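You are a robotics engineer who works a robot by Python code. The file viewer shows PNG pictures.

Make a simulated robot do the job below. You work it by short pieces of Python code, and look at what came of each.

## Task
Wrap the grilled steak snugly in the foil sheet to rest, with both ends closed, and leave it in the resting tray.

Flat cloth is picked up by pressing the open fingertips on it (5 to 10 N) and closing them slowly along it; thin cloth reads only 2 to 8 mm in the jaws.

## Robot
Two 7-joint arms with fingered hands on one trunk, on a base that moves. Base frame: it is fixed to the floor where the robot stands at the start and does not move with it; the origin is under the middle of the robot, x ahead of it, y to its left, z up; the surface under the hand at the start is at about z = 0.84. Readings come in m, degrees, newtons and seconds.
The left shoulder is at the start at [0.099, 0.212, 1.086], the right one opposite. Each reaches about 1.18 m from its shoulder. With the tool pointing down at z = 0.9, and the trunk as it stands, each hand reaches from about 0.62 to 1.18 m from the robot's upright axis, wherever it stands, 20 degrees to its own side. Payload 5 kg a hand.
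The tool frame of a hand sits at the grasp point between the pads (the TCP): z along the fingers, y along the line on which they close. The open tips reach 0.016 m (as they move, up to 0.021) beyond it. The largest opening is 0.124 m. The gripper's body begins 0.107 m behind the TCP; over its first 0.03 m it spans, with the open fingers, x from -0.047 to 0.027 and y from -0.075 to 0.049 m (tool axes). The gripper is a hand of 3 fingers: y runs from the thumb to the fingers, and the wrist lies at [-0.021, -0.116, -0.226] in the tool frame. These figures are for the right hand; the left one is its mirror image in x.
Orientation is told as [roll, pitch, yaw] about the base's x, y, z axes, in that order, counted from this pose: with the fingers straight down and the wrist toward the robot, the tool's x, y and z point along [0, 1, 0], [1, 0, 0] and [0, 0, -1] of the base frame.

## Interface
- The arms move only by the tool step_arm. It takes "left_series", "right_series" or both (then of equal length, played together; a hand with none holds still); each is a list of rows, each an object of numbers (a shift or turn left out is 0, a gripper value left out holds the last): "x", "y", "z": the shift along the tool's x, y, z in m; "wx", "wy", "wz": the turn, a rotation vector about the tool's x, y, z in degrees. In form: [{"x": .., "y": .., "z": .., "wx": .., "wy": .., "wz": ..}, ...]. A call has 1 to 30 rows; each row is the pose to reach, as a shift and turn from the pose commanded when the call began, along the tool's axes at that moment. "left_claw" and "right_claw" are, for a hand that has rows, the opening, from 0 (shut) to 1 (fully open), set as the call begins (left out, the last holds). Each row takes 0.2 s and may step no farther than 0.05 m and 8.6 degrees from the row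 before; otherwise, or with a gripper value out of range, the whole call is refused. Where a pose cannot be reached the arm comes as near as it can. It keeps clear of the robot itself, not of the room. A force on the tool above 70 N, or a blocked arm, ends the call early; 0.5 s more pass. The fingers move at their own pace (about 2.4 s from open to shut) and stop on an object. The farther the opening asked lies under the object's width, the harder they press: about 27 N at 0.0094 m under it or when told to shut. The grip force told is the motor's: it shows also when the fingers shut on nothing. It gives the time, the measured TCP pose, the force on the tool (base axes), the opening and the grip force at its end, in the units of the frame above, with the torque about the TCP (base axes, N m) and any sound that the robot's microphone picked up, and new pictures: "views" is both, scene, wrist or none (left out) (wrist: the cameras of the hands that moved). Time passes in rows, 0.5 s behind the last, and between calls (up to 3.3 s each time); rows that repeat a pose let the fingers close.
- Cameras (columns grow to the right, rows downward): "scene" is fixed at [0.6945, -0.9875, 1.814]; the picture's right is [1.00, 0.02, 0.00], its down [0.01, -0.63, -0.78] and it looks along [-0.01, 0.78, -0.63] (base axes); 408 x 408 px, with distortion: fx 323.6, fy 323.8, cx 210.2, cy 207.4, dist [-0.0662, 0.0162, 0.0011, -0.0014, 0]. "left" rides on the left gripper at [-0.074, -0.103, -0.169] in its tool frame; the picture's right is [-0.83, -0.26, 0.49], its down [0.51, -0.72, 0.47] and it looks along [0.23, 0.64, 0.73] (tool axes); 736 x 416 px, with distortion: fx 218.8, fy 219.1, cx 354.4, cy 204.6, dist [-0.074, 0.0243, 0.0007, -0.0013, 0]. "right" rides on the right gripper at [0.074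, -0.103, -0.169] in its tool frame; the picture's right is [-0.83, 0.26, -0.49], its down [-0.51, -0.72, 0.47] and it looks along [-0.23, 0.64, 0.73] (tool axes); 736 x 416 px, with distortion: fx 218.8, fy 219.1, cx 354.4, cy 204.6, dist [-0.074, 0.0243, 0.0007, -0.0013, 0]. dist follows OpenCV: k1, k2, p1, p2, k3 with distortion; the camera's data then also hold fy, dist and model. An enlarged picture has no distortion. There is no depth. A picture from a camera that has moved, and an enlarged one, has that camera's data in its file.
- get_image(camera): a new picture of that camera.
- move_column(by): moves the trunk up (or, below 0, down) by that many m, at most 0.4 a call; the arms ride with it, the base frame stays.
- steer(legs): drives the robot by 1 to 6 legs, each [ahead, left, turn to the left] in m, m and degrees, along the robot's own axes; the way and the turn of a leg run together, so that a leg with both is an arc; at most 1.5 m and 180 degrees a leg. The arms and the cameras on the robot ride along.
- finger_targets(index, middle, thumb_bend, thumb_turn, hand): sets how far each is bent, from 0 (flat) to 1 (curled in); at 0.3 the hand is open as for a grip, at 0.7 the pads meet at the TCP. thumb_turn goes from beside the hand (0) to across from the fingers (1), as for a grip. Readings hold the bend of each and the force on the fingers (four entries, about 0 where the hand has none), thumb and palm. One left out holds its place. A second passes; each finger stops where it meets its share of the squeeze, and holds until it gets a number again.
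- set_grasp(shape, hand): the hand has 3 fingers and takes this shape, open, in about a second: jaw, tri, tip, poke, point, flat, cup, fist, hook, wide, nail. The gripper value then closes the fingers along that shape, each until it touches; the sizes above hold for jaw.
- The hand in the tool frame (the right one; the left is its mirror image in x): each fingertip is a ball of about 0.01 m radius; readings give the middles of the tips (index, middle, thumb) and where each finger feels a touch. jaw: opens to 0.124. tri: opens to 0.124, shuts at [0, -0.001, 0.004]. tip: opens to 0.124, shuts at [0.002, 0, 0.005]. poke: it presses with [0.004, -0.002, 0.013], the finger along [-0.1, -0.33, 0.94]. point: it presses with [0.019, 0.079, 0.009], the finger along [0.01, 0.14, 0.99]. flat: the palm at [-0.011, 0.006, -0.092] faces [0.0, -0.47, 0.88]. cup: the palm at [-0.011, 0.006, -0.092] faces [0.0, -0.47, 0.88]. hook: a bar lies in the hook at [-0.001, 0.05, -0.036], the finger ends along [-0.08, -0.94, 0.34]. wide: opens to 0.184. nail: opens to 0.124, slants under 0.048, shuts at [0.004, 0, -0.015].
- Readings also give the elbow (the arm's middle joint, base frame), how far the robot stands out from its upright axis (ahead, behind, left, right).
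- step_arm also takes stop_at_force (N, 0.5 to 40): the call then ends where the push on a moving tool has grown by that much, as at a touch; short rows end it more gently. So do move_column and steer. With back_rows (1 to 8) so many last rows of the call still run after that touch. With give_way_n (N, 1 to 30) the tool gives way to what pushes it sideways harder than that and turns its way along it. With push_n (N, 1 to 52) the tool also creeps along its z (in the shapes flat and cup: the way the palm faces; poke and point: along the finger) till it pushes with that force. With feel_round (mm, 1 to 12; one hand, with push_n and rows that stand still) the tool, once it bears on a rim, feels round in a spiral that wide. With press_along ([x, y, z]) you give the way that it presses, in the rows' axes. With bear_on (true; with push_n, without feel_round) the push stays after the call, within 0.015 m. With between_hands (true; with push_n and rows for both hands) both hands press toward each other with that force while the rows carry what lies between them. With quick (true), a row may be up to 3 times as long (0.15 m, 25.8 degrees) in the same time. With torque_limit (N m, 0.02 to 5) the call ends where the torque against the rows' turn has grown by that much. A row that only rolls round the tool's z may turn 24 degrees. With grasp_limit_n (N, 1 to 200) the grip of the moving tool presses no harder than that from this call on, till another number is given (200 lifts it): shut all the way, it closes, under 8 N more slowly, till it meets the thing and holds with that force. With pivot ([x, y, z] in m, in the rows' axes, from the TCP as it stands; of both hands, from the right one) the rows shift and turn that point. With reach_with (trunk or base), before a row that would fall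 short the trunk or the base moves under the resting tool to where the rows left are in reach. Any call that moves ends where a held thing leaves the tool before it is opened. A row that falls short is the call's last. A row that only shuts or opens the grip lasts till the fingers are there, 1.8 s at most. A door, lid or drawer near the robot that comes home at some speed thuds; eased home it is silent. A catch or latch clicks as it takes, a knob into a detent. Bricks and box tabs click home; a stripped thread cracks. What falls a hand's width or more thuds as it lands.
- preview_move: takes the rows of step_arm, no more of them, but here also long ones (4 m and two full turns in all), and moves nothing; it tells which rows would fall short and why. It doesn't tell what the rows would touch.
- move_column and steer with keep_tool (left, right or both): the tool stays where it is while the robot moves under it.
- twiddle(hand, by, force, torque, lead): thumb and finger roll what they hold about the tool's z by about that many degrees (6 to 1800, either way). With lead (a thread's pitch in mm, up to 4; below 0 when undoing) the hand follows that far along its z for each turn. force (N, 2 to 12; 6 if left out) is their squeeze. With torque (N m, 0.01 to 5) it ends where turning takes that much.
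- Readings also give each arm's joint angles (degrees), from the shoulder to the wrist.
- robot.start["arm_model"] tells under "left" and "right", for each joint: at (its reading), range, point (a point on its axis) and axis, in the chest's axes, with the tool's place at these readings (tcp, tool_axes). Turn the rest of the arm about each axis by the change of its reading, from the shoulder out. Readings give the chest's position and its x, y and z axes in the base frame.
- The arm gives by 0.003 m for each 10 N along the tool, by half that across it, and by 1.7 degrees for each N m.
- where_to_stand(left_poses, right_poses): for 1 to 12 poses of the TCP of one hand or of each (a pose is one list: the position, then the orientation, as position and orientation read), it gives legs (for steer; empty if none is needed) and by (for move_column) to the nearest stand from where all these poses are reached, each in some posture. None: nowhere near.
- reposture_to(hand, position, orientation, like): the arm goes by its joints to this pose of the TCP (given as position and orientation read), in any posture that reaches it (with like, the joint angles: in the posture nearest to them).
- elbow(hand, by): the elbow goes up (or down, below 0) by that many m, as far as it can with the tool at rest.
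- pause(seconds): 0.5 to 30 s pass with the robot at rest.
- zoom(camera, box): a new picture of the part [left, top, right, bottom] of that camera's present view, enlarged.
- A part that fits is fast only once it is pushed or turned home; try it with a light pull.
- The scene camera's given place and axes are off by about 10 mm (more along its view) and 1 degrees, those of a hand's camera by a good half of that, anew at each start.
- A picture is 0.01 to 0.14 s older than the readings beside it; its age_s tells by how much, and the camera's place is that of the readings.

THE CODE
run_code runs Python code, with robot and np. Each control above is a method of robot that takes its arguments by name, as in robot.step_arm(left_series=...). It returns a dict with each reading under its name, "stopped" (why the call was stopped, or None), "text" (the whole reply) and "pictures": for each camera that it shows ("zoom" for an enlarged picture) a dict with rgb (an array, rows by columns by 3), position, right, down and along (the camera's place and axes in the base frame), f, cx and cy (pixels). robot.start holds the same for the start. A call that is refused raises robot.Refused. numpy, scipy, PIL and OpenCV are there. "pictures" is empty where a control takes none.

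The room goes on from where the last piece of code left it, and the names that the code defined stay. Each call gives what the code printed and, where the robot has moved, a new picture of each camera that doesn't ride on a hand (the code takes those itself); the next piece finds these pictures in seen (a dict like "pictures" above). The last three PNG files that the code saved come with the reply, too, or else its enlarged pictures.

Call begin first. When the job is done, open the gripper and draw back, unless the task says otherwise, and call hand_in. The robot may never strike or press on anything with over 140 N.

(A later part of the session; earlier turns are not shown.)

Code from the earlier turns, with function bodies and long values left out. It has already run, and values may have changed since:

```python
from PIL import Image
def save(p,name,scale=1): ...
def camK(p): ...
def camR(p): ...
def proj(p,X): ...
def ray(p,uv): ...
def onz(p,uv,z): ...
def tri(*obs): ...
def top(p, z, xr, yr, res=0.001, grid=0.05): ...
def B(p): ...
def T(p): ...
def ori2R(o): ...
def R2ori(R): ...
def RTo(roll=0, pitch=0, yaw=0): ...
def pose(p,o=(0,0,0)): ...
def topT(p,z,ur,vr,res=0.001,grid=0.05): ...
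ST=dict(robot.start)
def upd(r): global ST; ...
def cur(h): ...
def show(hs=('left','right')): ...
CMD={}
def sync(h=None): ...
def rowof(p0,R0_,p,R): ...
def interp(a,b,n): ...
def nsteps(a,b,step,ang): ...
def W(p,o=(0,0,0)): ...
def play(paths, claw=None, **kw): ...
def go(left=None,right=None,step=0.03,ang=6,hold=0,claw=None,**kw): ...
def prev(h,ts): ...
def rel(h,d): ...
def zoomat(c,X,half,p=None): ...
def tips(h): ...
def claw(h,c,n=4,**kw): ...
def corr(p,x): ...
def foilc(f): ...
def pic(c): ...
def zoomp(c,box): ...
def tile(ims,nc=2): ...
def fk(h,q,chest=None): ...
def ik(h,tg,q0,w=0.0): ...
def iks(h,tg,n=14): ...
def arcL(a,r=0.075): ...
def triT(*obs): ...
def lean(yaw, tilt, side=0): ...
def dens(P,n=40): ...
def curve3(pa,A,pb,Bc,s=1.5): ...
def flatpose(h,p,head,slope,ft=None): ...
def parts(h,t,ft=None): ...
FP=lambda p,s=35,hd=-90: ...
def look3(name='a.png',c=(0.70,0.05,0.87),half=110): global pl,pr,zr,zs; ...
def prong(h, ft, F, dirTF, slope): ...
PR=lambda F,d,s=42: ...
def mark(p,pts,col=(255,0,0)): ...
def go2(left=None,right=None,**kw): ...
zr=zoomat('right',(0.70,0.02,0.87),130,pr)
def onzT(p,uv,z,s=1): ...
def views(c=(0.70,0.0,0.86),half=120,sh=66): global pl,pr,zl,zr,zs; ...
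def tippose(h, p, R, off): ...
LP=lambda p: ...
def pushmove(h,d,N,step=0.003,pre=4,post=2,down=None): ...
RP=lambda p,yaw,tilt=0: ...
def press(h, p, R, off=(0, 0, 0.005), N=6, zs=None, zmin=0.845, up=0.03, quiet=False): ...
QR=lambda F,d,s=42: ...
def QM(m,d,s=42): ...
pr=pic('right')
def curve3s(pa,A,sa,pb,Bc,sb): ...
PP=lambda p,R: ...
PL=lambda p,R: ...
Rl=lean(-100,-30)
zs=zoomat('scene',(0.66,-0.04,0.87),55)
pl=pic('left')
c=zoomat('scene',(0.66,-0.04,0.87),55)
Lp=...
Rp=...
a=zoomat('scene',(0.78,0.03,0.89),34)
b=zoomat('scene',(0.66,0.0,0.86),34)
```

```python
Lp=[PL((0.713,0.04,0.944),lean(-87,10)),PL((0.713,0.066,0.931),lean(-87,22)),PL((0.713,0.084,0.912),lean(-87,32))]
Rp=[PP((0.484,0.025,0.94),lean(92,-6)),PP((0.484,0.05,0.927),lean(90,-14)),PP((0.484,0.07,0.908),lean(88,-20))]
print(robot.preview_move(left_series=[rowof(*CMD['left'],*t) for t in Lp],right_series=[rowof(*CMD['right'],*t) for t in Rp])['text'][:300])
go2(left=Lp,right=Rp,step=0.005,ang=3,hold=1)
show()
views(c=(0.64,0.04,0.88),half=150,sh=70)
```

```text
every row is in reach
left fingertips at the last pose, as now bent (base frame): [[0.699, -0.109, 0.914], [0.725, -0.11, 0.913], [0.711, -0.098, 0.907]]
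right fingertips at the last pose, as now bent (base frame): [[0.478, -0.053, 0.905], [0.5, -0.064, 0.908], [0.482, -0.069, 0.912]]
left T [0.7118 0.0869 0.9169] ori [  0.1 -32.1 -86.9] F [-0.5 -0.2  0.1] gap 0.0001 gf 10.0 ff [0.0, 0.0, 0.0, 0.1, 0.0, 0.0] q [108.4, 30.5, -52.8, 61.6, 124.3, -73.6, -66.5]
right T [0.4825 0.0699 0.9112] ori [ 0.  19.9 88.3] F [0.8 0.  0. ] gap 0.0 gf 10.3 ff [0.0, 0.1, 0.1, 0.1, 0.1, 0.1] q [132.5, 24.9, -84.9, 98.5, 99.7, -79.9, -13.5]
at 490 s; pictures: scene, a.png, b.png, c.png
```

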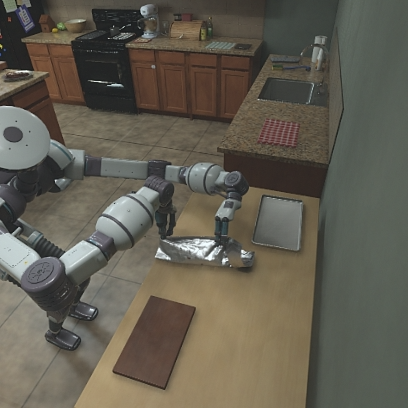

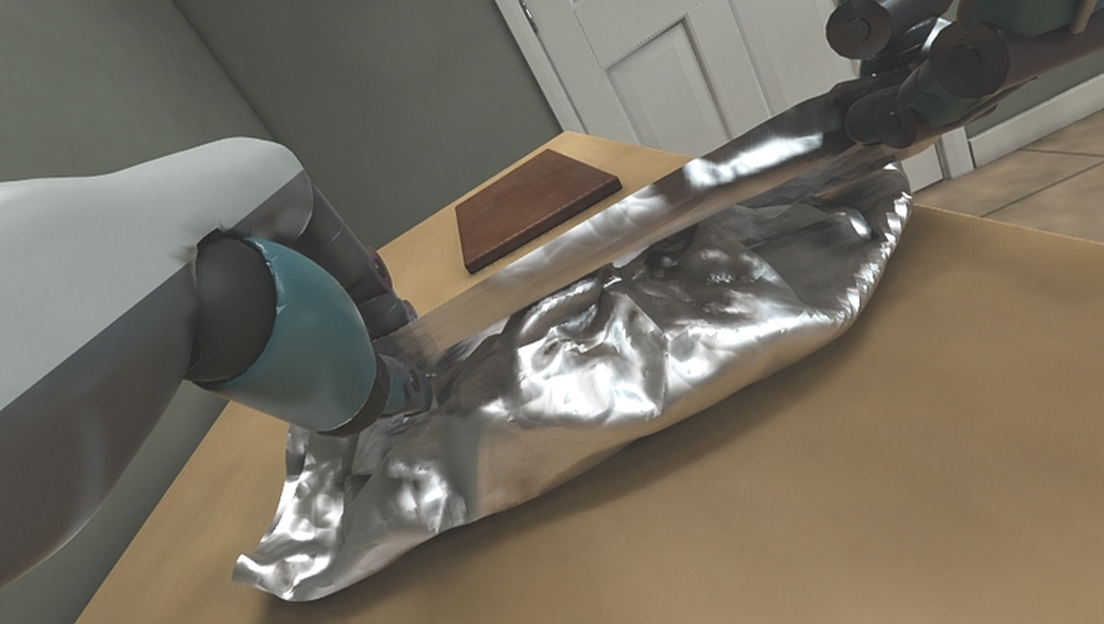

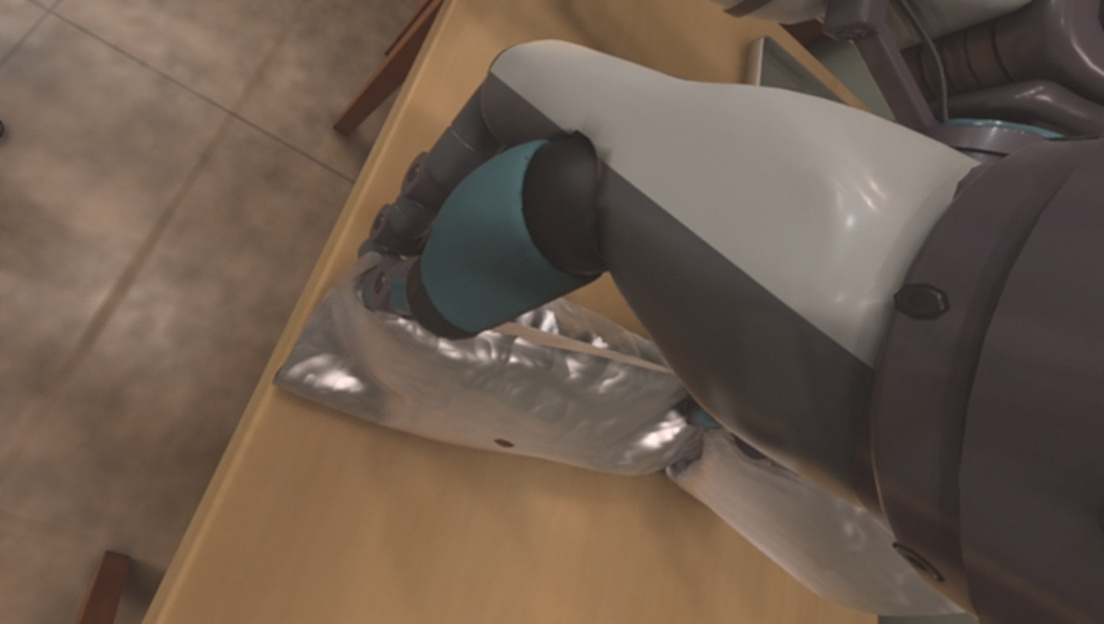

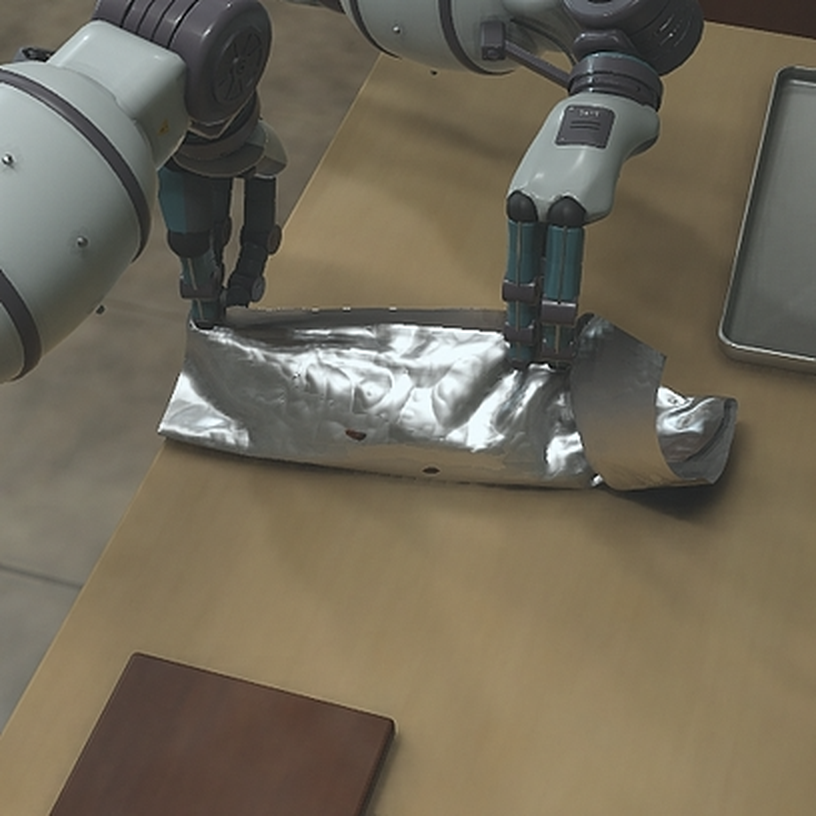

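```python
Lp=[PL((0.713,0.092,0.898),lean(-87,38)),PL((0.713,0.097,0.886),lean(-87,42))]
Rp=[PP((0.484,0.076,0.897),lean(88,-22)),PP((0.484,0.08,0.886),lean(88,-24))]
go2(left=Lp,right=Rp,step=0.004,ang=3,hold=1)
show()
zs1=zoomat('scene',(0.64,0.04,0.88),70)
claw('right',0.2,4)
go2(right=[rel('right',(0,0.012,0.02)),rel('right',(-0.01,0.015,0.06))],step=0.006)
go(right=[W((0.47,-0.03,0.99),lean(60,0)),W((0.52,-0.10,0.97),lean(30,0))])
views(c=(0.64,0.04,0.88),half=120,sh=70)
```

```text
left T [0.7136 0.1022 0.8903] ori [  0.  -41.7 -86.7] F [-0.9  0.5  0.9] gap 0.0001 gf 10.0 ff [0.0, 0.0, 0.0, 0.0, 0.0, 0.0] q [103.1, 30.9, -48.3, 59.9, 131.3, -73.1, -73.5]
right T [0.4834 0.0803 0.8902] ori [-0.3 23.8 87.8] F [ 1.7  0.2 -0.2] gap 0.0 gf 9.6 ff [0.0, 0.0, 0.0, 0.0, 0.0, 0.0] q [133.4, 22.1, -87.5, 97.2, 98.6, -81.0, -12.0]
at 501 s; pictures: scene, a.png, b.png, c.png
```

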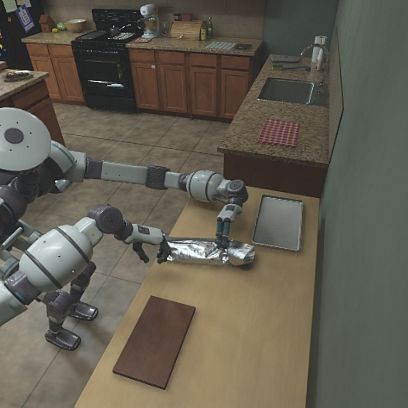

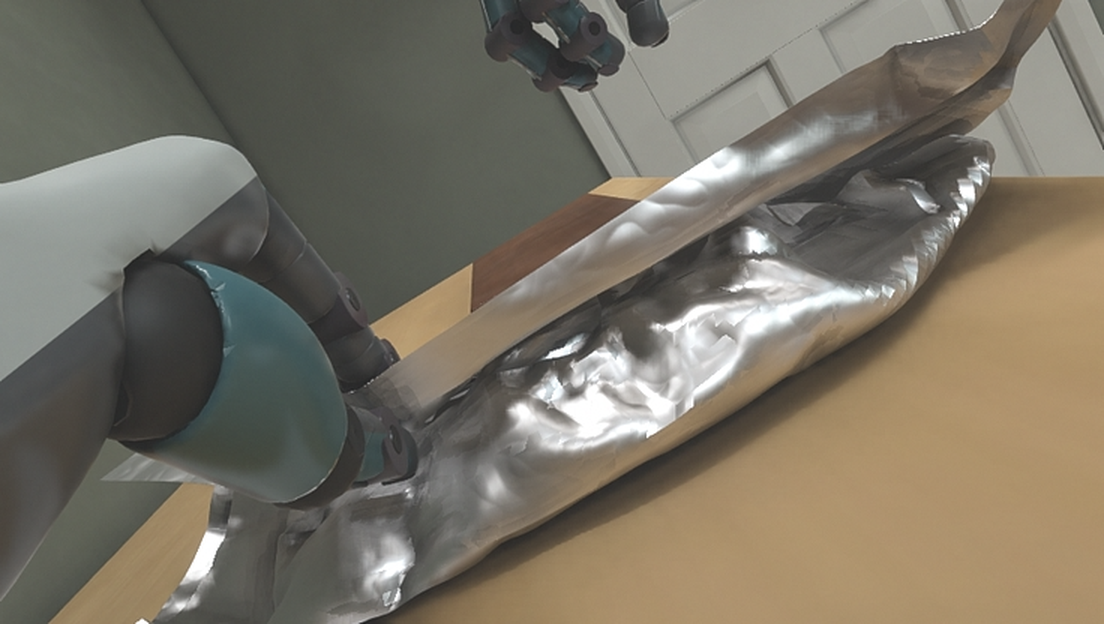

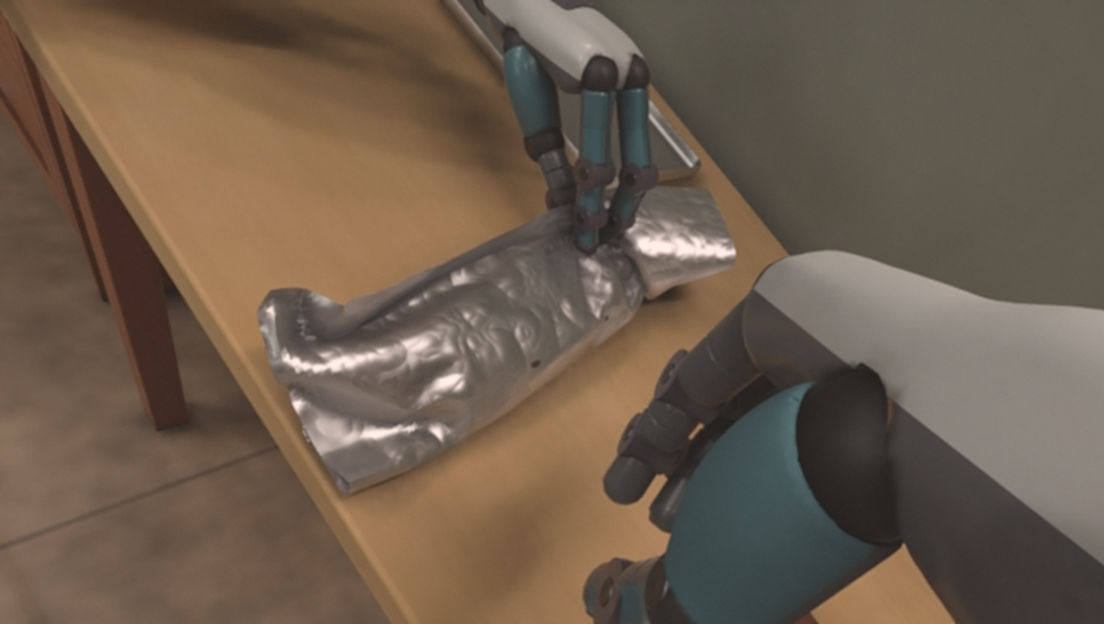

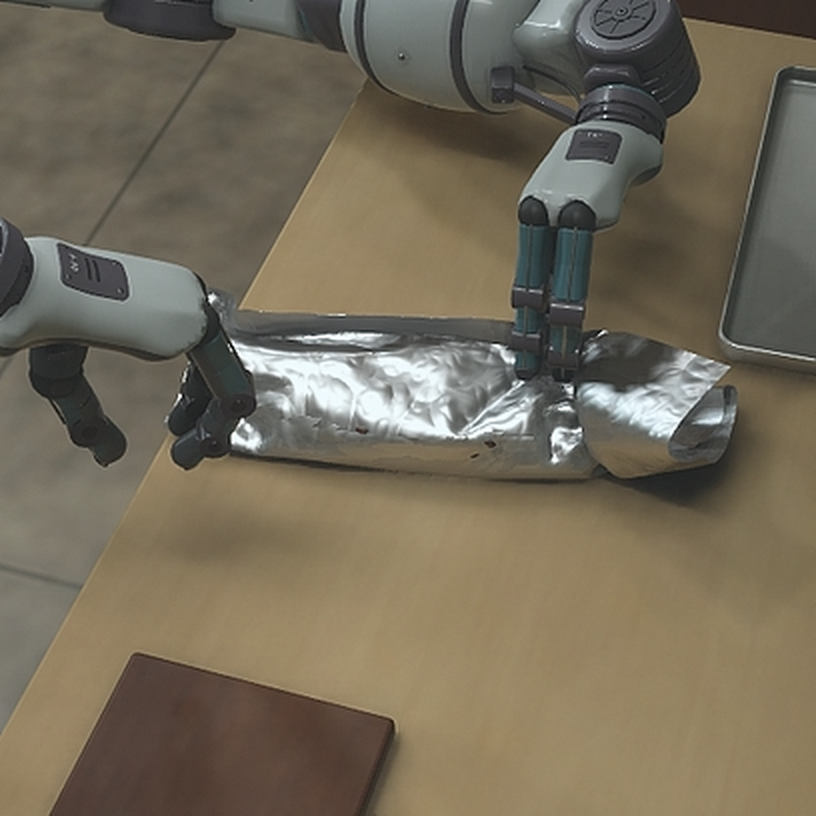

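```python
go(right=W((0.60,0.0,0.96),lean(50,0)),claw=0.2)
pr=pic('right'); topT(pr,0.875,(0.42,0.90),(-0.08,0.2),0.0006).save('a.png')
Rr=lean(70,0)
press('right',(0.60,0.04),Rr,N=5,zs=0.915,up=0)
views(c=(0.64,0.04,0.88),half=120,sh=70); topT(pr,0.875,(0.42,0.90),(-0.08,0.2),0.0006).save('b.png')
```

```text
stopped: stopped in row 10 (right hand): the force on the tool changed by as much as was asked; the commanded pose now lies on the row's line, as far along as the tool got
right pressed [[0.598, 0.064, 0.886], [0.622, 0.056, 0.888], [0.59, 0.019, 0.888]] [-0.5  0.2  5.3] [0.1, 0.9, 0.0, 0.1, 0.0, 0.1]
at 509 s; pictures: scene, a.png, c.png, b.png
```

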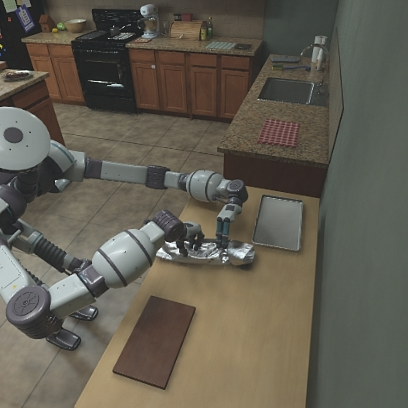

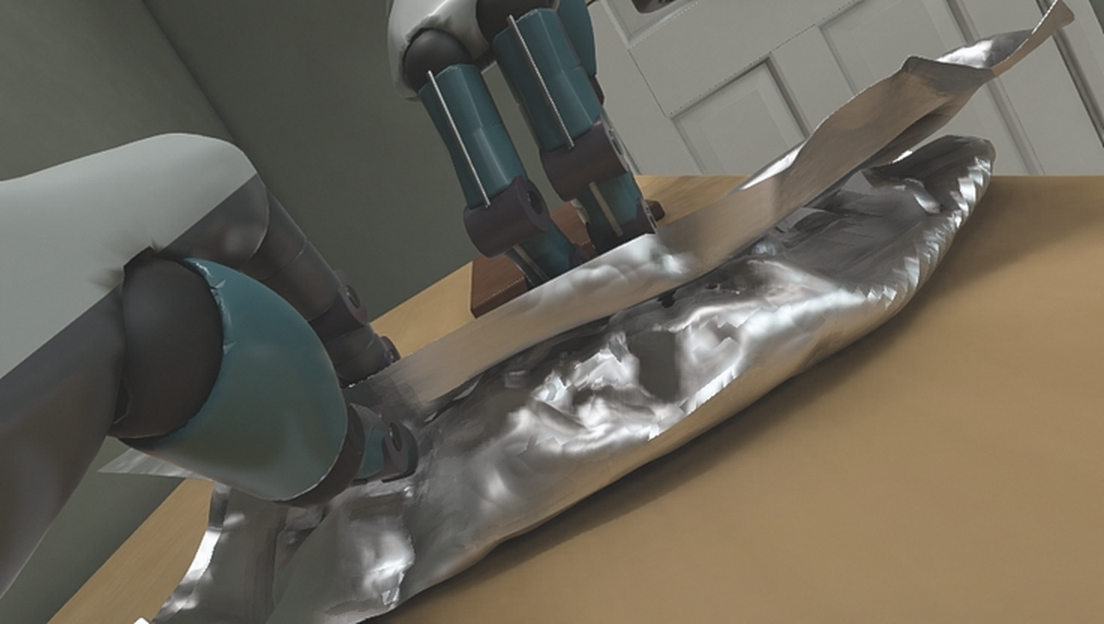

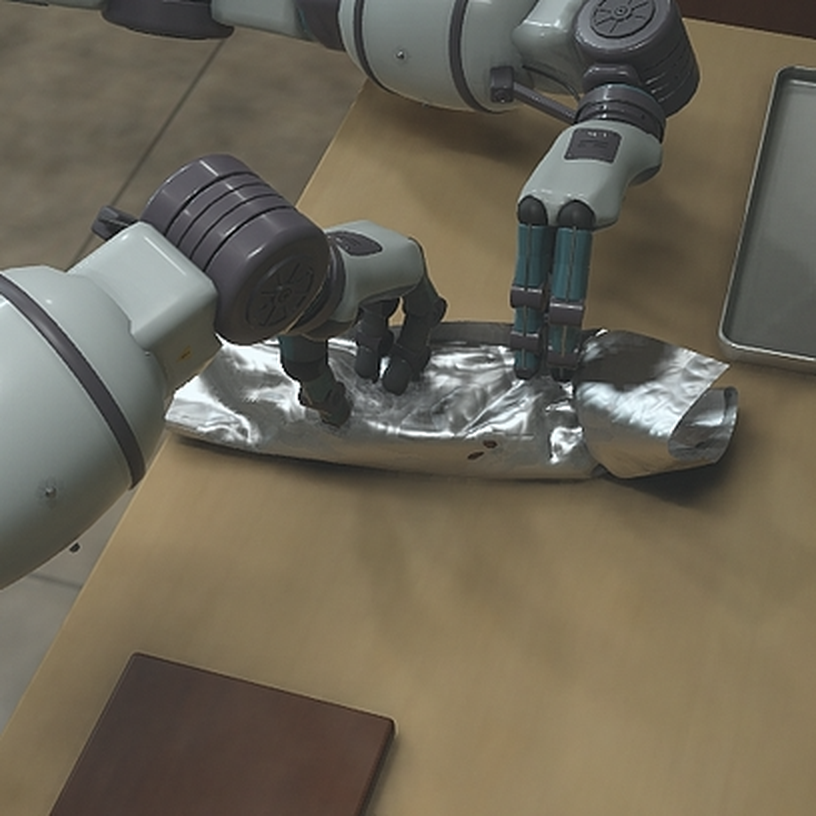

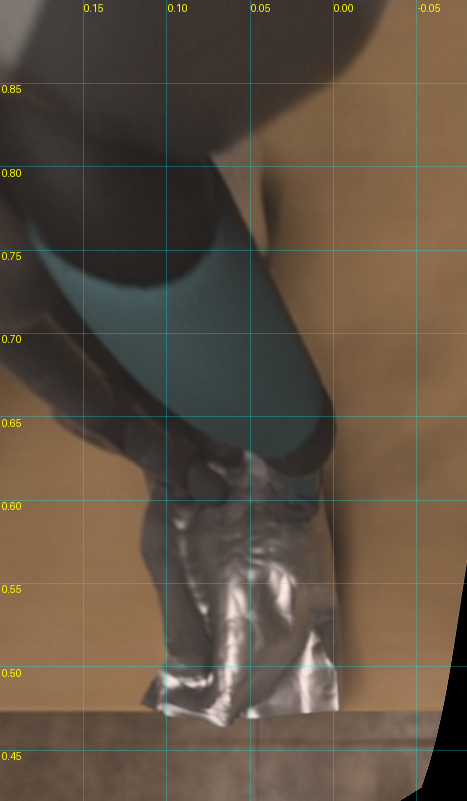

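```python
claw('left',0.16,4)
go2(left=[rel('left',(0,0.03,0.012)),rel('left',(0,0.06,0.04))],step=0.006)
go(left=[W((0.76,0.2,0.97),lean(-75,15)),W((0.80,0.16,0.98),lean(-50,-5))])
show()
views(c=(0.68,0.07,0.87),half=130,sh=70); topT(pl,0.875,(0.42,0.90),(-0.05,0.22),0.0006).save('b.png')
```

```text
left T [0.8002 0.1609 0.9794] ori [  0.1   5.  -50.1] F [-0.7  0.1 -0.1] gap 0.0213 gf 0.2 ff [0.0, 0.1, 0.1, 0.0, 0.0, 0.0] q [131.7, 24.4, -75.7, 48.4, 96.7, -76.0, -27.0]
right T [0.5988 0.042  0.8914] ori [ 0.1 -0.2 70.1] F [-1.5  0.6  3.7] gap 0.0257 gf 0.1 ff [0.0, 0.7, 0.1, 0.0, 0.0, 0.0] q [124.9, 32.8, -80.3, 92.5, 95.2, -61.9, -11.1]
at 522 s; pictures: scene, a.png, c.png, b.png
```

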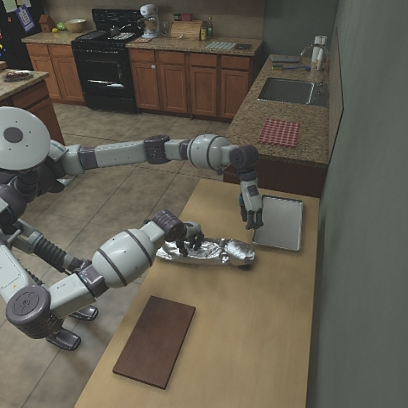

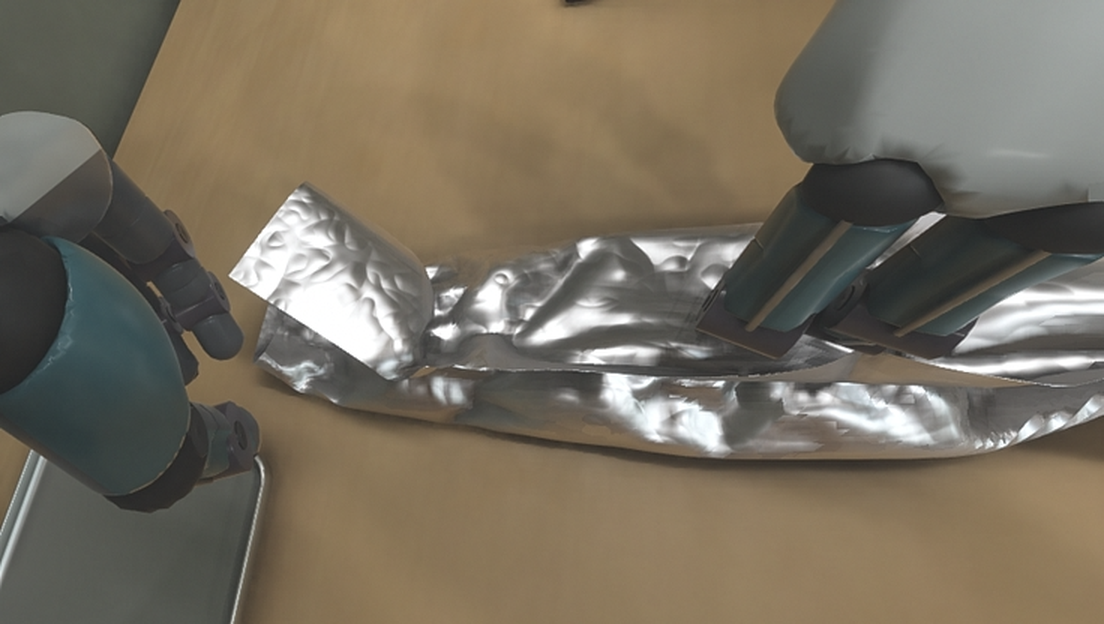

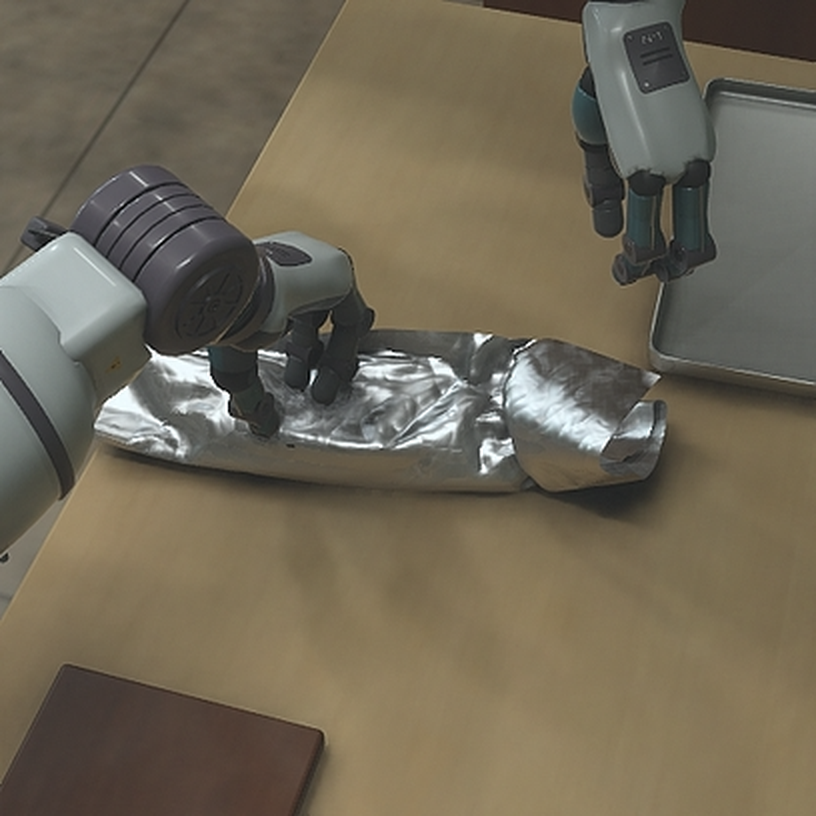

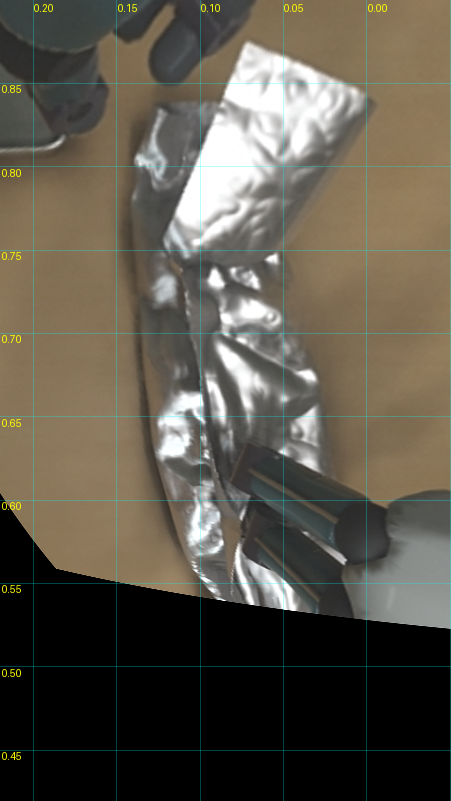

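```python
claw('left',0.6,3)
ftL=np.array(ST['left_fingertips']); OFL=ftL[:2].mean(0); print(ftL)
Rl=lean(-80,-12)
LF=lambda p,R=None: tippose('left',p,Rl if R is None else R,OFL)
path=[LF((0.815,0.04,0.97)),LF((0.815,0.035,0.935)),LF((0.808,0.07,0.915)),LF((0.802,0.095,0.895)),LF((0.80,0.108,0.875))]
print(prev('left',path)[:200])
go(left=path[:2]); a=zoomat('scene',(0.74,0.07,0.88),45)
go2(left=path[2:],step=0.006,hold=1)
show('left')
b=zoomat('scene',(0.74,0.07,0.88),45); pl=pic('left'); c=zoomat('left',(0.77,0.09,0.87),120,pl)
tile([a,b,c],2).save('a.png')
```

```text
[[-0.009   0.0475  0.0054]
 [ 0.0161  0.046   0.0043]
 [-0.0002 -0.0482  0.003 ]]
left hand would fall short: row 1 (row 1: the arm is stretched; short by 0.007 m and 3.0 degrees; another posture of the arm reaches the last pose; with reach_with the robot looks for a place from whi
!! off left 0.0378 2.9
time: 527.9
left_position: [0.7994, -0.1219, 0.9847]
left_orientation: [0.2, 11.2, -92.4]
left_wrist_force: [-0.3, 0.3, -0.2]
left_torque: [-0.03, 0.01, 0.0]
left_finger_gap: 0.0712
left_finger_force: 0.1
left_shape: jaw
left_bend: [0.46, 0.46, 0.48, 1.0]
left_finger forces: [0.1, 0.0, 0.0, 0.0, 0.1, 0.0]
left_fingertips: [[-0.009, 0.0475, 0.0054], [0.0161, 0.046, 0.0043], [-0.0002, -0.0482, 0.003
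left T [0.7863 0.1493 0.8873] ori [  0.3  12.5 -80.2] F [-0.2 -0.1  0.7] gap 0.0712 gf 0.1 ff [0.0, 0.0, 0.1, 0.0, 0.1, 0.0] q [127.3, 16.2, -74.6, 35.6, 98.8, -87.0, -61.3]
at 533 s; pictures: scene, a.png
```

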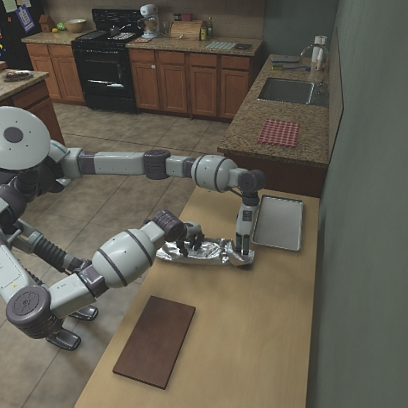

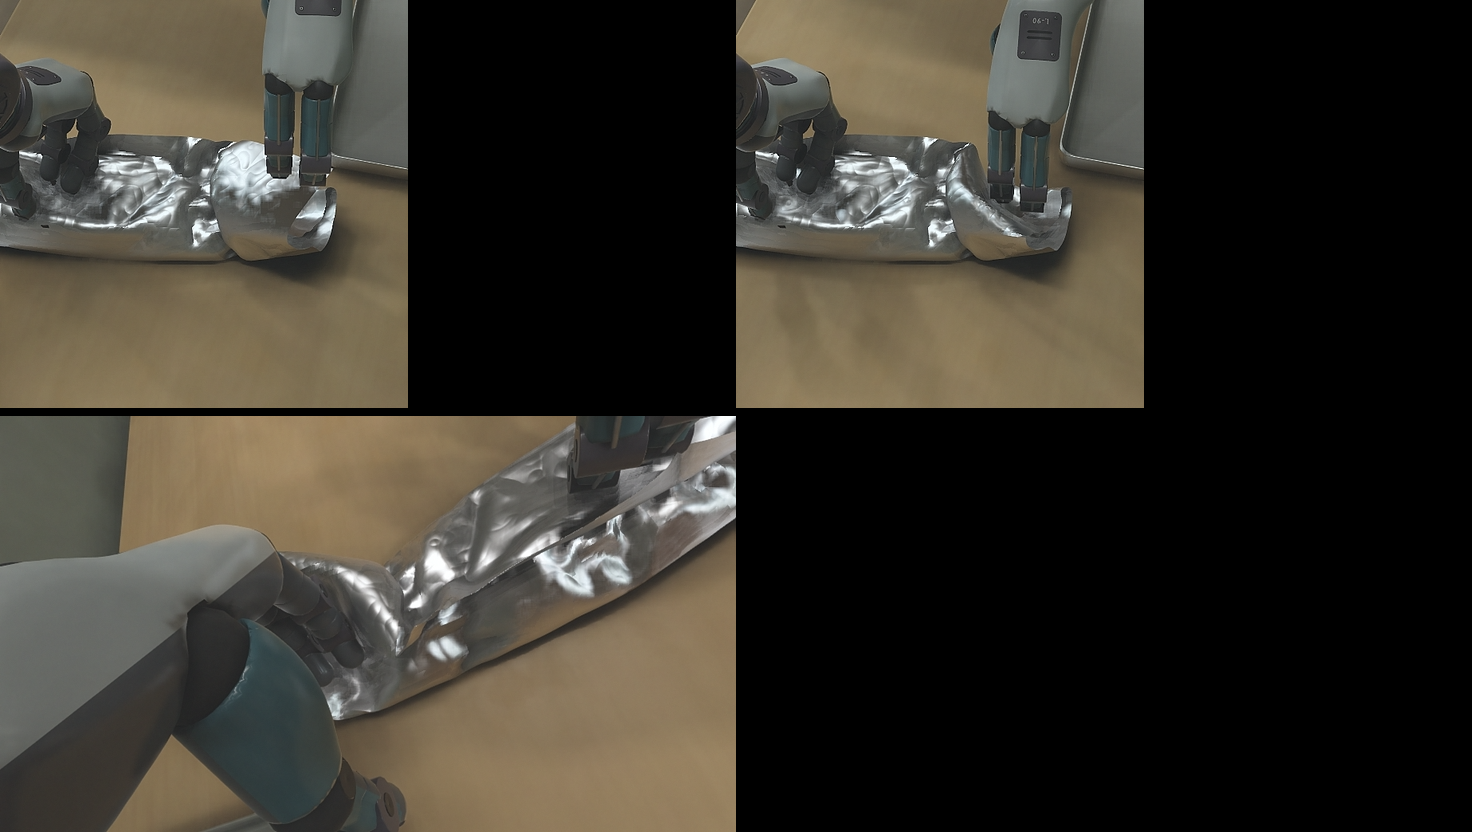

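```python
r=upd(robot.steer(legs=[[0.09,0,0]],keep_tool='both')); sync(); show(); print(ST['robot x, y, heading'])
go2(left=LF((0.795,0.105,0.845)),step=0.003,stop_at_force=3)
pushmove('left',(0,0,0),7,pre=5,post=0); print(tips('left'))
b=zoomat('scene',(0.74,0.07,0.88),45)
go2(left=rel('left',(0,0,0.05)),step=0.01)
go(left=W((0.83,0.16,0.96),lean(-55,-5)))
views(c=(0.74,0.08,0.87),half=100,sh=50); topT(pl,0.86,(0.55,0.90),(-0.02,0.20),0.0005).save('b.png')
```

```text
left T [0.7861 0.1496 0.8874] ori [  0.6  12.7 -80. ] F [0.9 1.  0.2] gap 0.0713 gf 0.0 ff [0.1, 0.1, 0.0, 0.0, 0.0, 0.0] q [125.6, 25.0, -74.9, 54.5, 99.0, -85.2, -51.5]
right T [0.5991 0.0417 0.8921] ori [-0.2 -0.5 70.1] F [-0.8 -0.   0.6] gap 0.0245 gf 0.0 ff [0.0, 0.0, 0.1, 0.0, 0.0, 0.0] q [124.7, 35.7, -79.9, 100.6, 92.5, -61.4, -5.3]
STOPPED stopped in leg 1: the force on the tool passed its limit at 100 N (the readings are from after the stop); the commanded pose is now the measured one
[-0.1536, 0.0417, -14.5]
stopped: stopped in row 10 (left hand): the force on the tool changed by as much as was asked; the commanded pose now lies on the row's line, as far along as the tool got
[[0.7818 0.102  0.8513]
 [0.8059 0.1057 0.8513]
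 [0.7761 0.1953 0.8714]]
at 543 s; hardest force stop 100 N; pictures: scene, a.png, c.png, b.png
```

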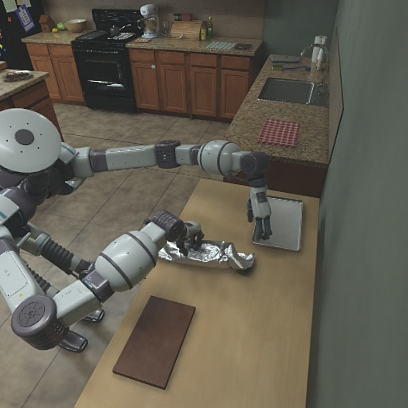

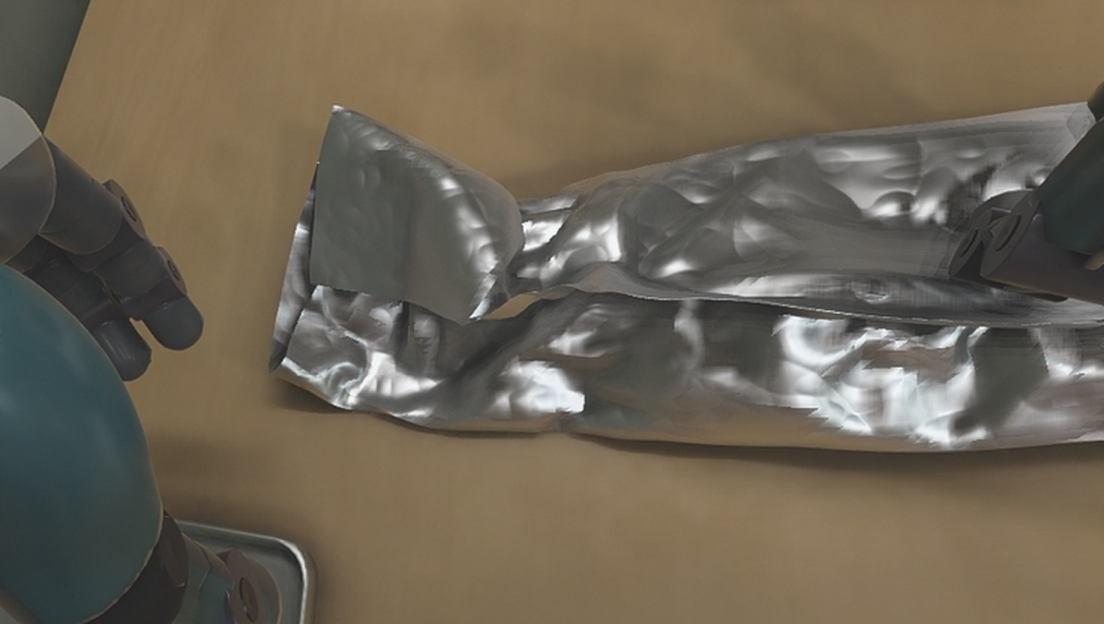

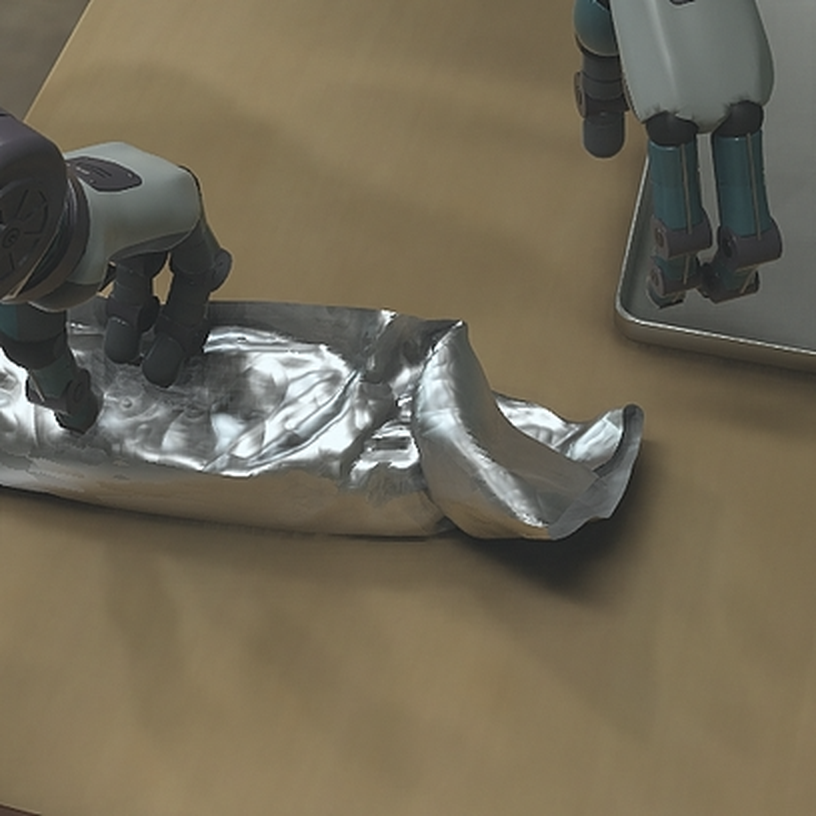

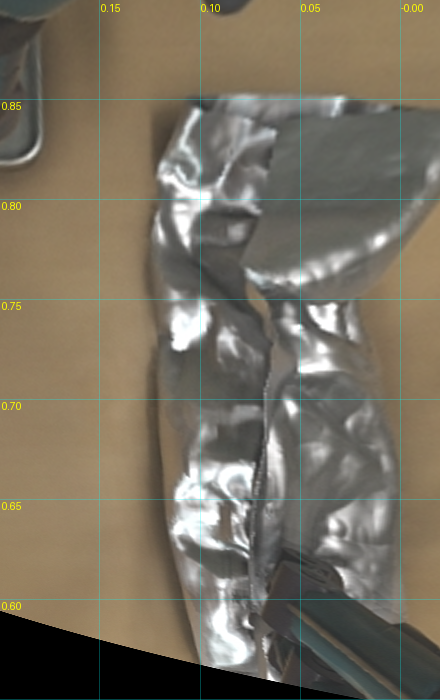

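```python
go2(right=rel('right',(0,0,0.05)),step=0.01)
go(right=W((0.60,-0.10,0.98),lean(35,0)),left=W((0.72,0.22,0.98),lean(-50,0)))
views(c=(0.65,0.06,0.87),half=115,sh=64)
```

```text
at 547 s; pictures: scene, a.png, b.png, c.png
```

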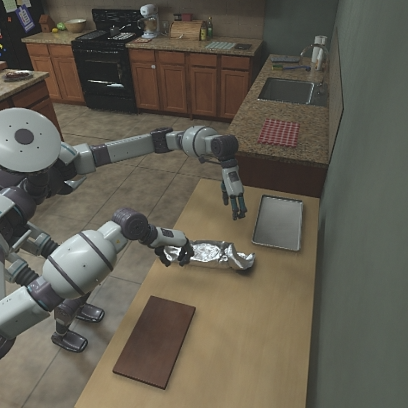

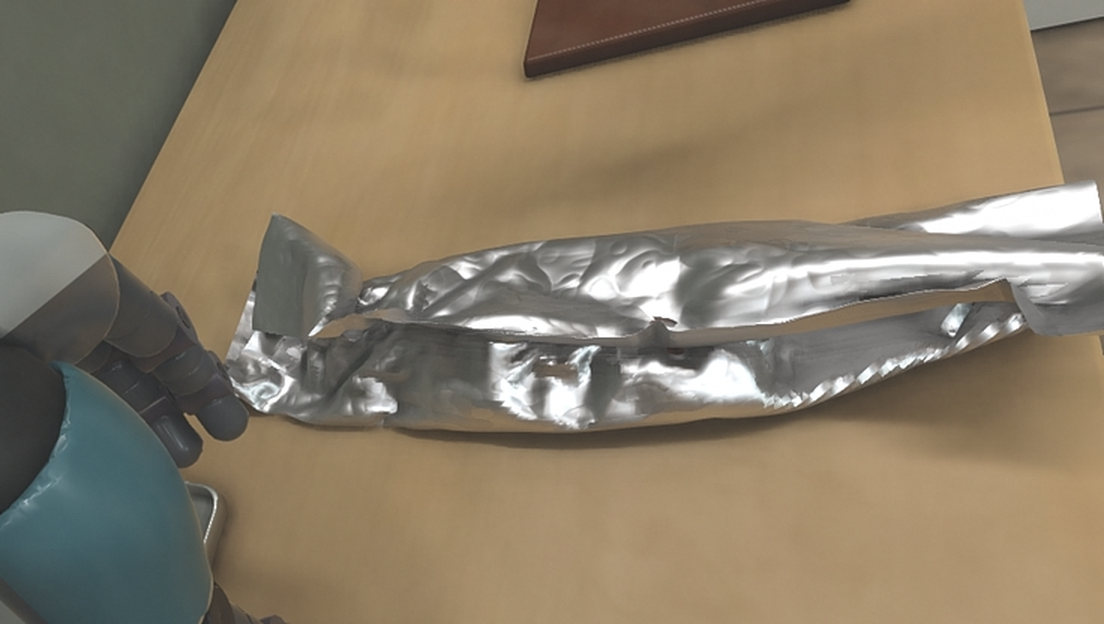

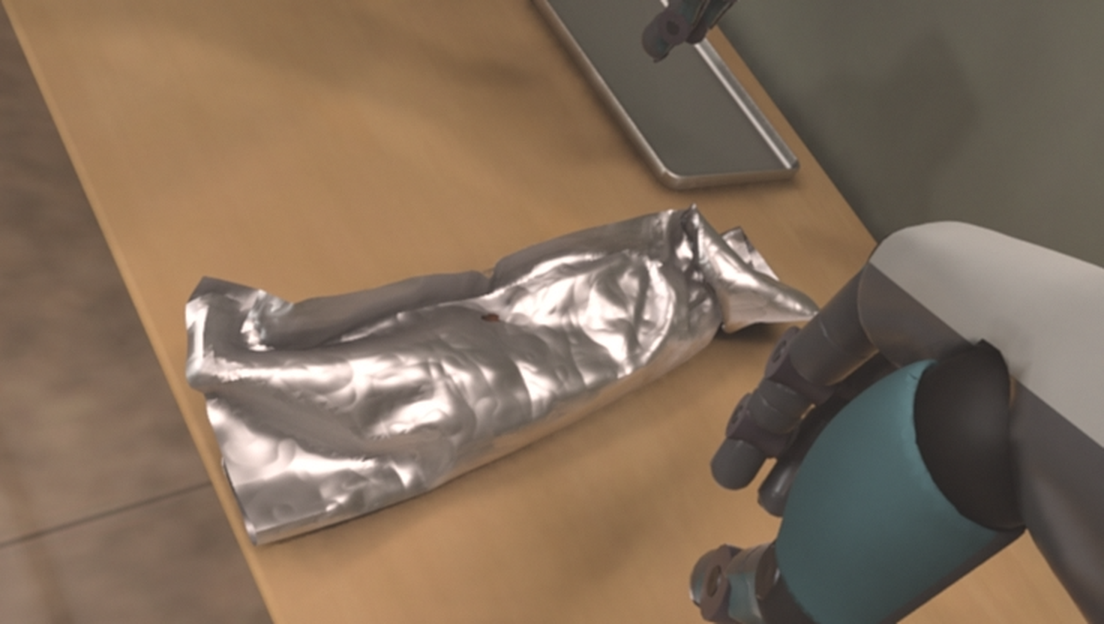

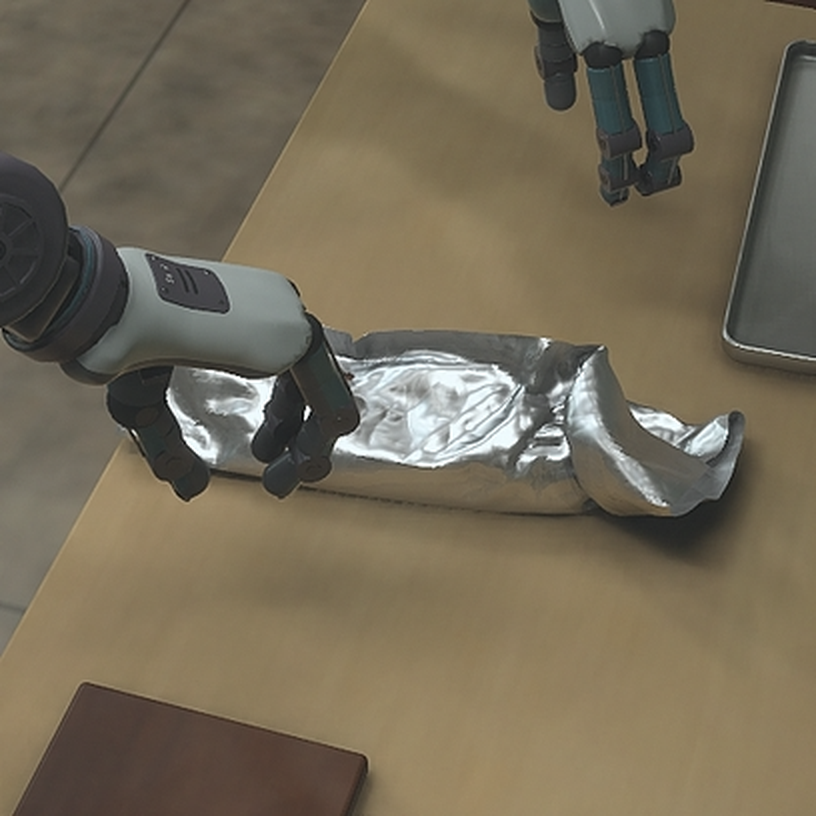

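```python
curve3s(zr,[(205,277),(262,290),(295,303),(350,291),(420,279),(480,272),(500,260),(560,236),(620,218),(668,209),(694,206)],1.5,
        zl,[(1100,335),(1035,333),(1008,281),(960,287),(880,298),(800,316),(720,329),(660,324),(620,339),(540,336),(460,328),(390,322),(355,314),(310,336)],1.5)
print('far right',triT((zl,(275,214),1.5),(zs,(671,516),2)))
print('far left',triT((zr,(740,228),1.5),(zs,(742,412),2)))
print('far flap corner',triT((zl,(253,328),1.5),(zs,(706,470),2)))
print('near right',triT((zl,(1095,182),1.5),(zr,(256,542),1.5)))
go(right=W((0.50,-0.16,0.97),lean(20,0)),left=W((0.72,0.13,1.0),lean(-25,-15)))
pl=pic('left'); print(T(pl['position'])); topT(pl,0.865,(0.42,0.90),(-0.05,0.2),0.0005).save('a.png')
save(zoomat('scene',(0.65,0.06,0.87),62),'b.png',2)
```

```text
(205, 277) [0.495 0.094 0.904] 0.0035
(262, 290) [0.51  0.085 0.903] 0.0001
(295, 303) [0.518 0.074 0.906] 0.0
(350, 291) [0.54  0.077 0.904] 0.0002
(420, 279) [0.573 0.083 0.897] 0.0002
(480, 272) [0.604 0.083 0.896] 0.0001
(500, 260) [0.619 0.09  0.895] 0.0001
(560, 236) [0.656 0.094 0.905] 0.0
(620, 218) [0.696 0.095 0.914] 0.0004
(668, 209) [0.731 0.094 0.92 ] 0.0001
(694, 206) [0.762 0.099 0.915] 0.0059
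far right (array([ 0.8251, -0.0071,  0.9012]), [0.0005, 0.0005])
far left (array([0.8474, 0.1074, 0.8741]), [0.0011, 0.0011])
far flap corner (array([0.8349, 0.0642, 0.8658]), [0.0006, 0.0006])
near right (array([ 0.4747, -0.0051,  0.8625]), [0.0016, 0.0016])
[0.6438 0.0901 1.1814]
at 549 s; pictures: scene, a.png, b.png
```

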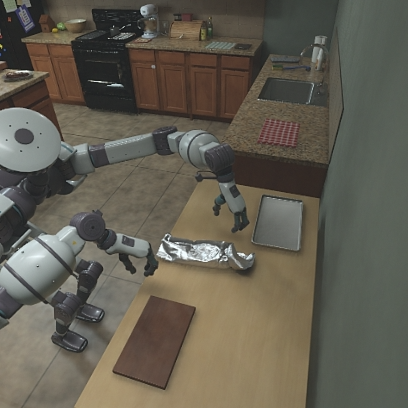

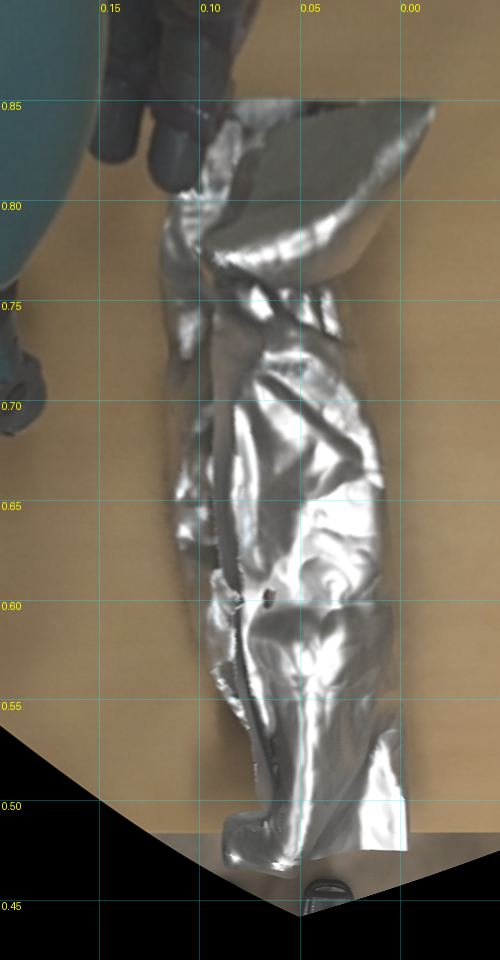

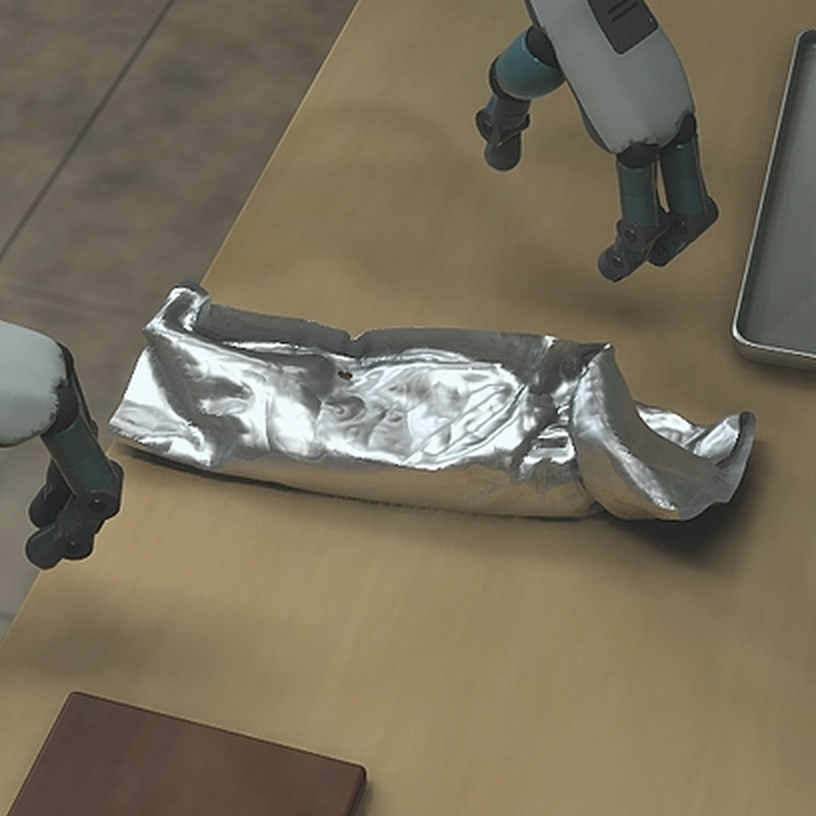

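```python
Rl=lean(-85,-8)
def lane(u,v0,v1,N=5):
    go2(left=[LF((u,v0,0.935)),LF((u,v0,0.903))],step=0.02)
    go2(left=[LF((u,(v0+v1)/2,0.898)),LF((u,v1,0.892))],step=0.005,stop_at_force=4)
    go2(left=LF((u,v1,0.848)),step=0.003,stop_at_force=3)
    pushmove('left',(0,0,0),N,pre=4,post=0); print(np.round(tips('left')[:2],3).tolist(),ST['left_finger forces'])
    go2(left=rel('left',(0,0,0.045)),step=0.012)
go(left=LF((0.715,0.055,0.95)))
lane(0.712,0.055,0.102)
a=zoomat('scene',(0.65,0.06,0.87),62)
lane(0.66,0.055,0.10)
b=zoomat('scene',(0.65,0.06,0.87),62)
go(left=W((0.72,0.22,0.98),lean(-50,0)))
pl=pic('left'); zl=zoomat('left',(0.66,0.07,0.87),110,pl); save(zl,'b.png',1.5)
tile([a,b,zoomat('scene',(0.65,0.06,0.87),62)],3).save('a.png')
```

```text
stopped: stopped in row 12 (left hand): the force on the tool changed by as much as was asked; the commanded pose now lies on the row's line, as far along as the tool got
[[0.7, 0.101, 0.856], [0.724, 0.103, 0.855]] [0.0, 0.0, 0.0, 0.0, 0.0, 0.1]
stopped: stopped in row 9 (left hand): the force on the tool changed by as much as was asked; the commanded pose now lies on the row's line, as far along as the tool got
[[0.65, 0.1, 0.868], [0.673, 0.102, 0.869]] [0.1, 1.7, 0.0, 0.0, 0.0, 0.0]
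at 575 s; pictures: scene, b.png, a.png
```

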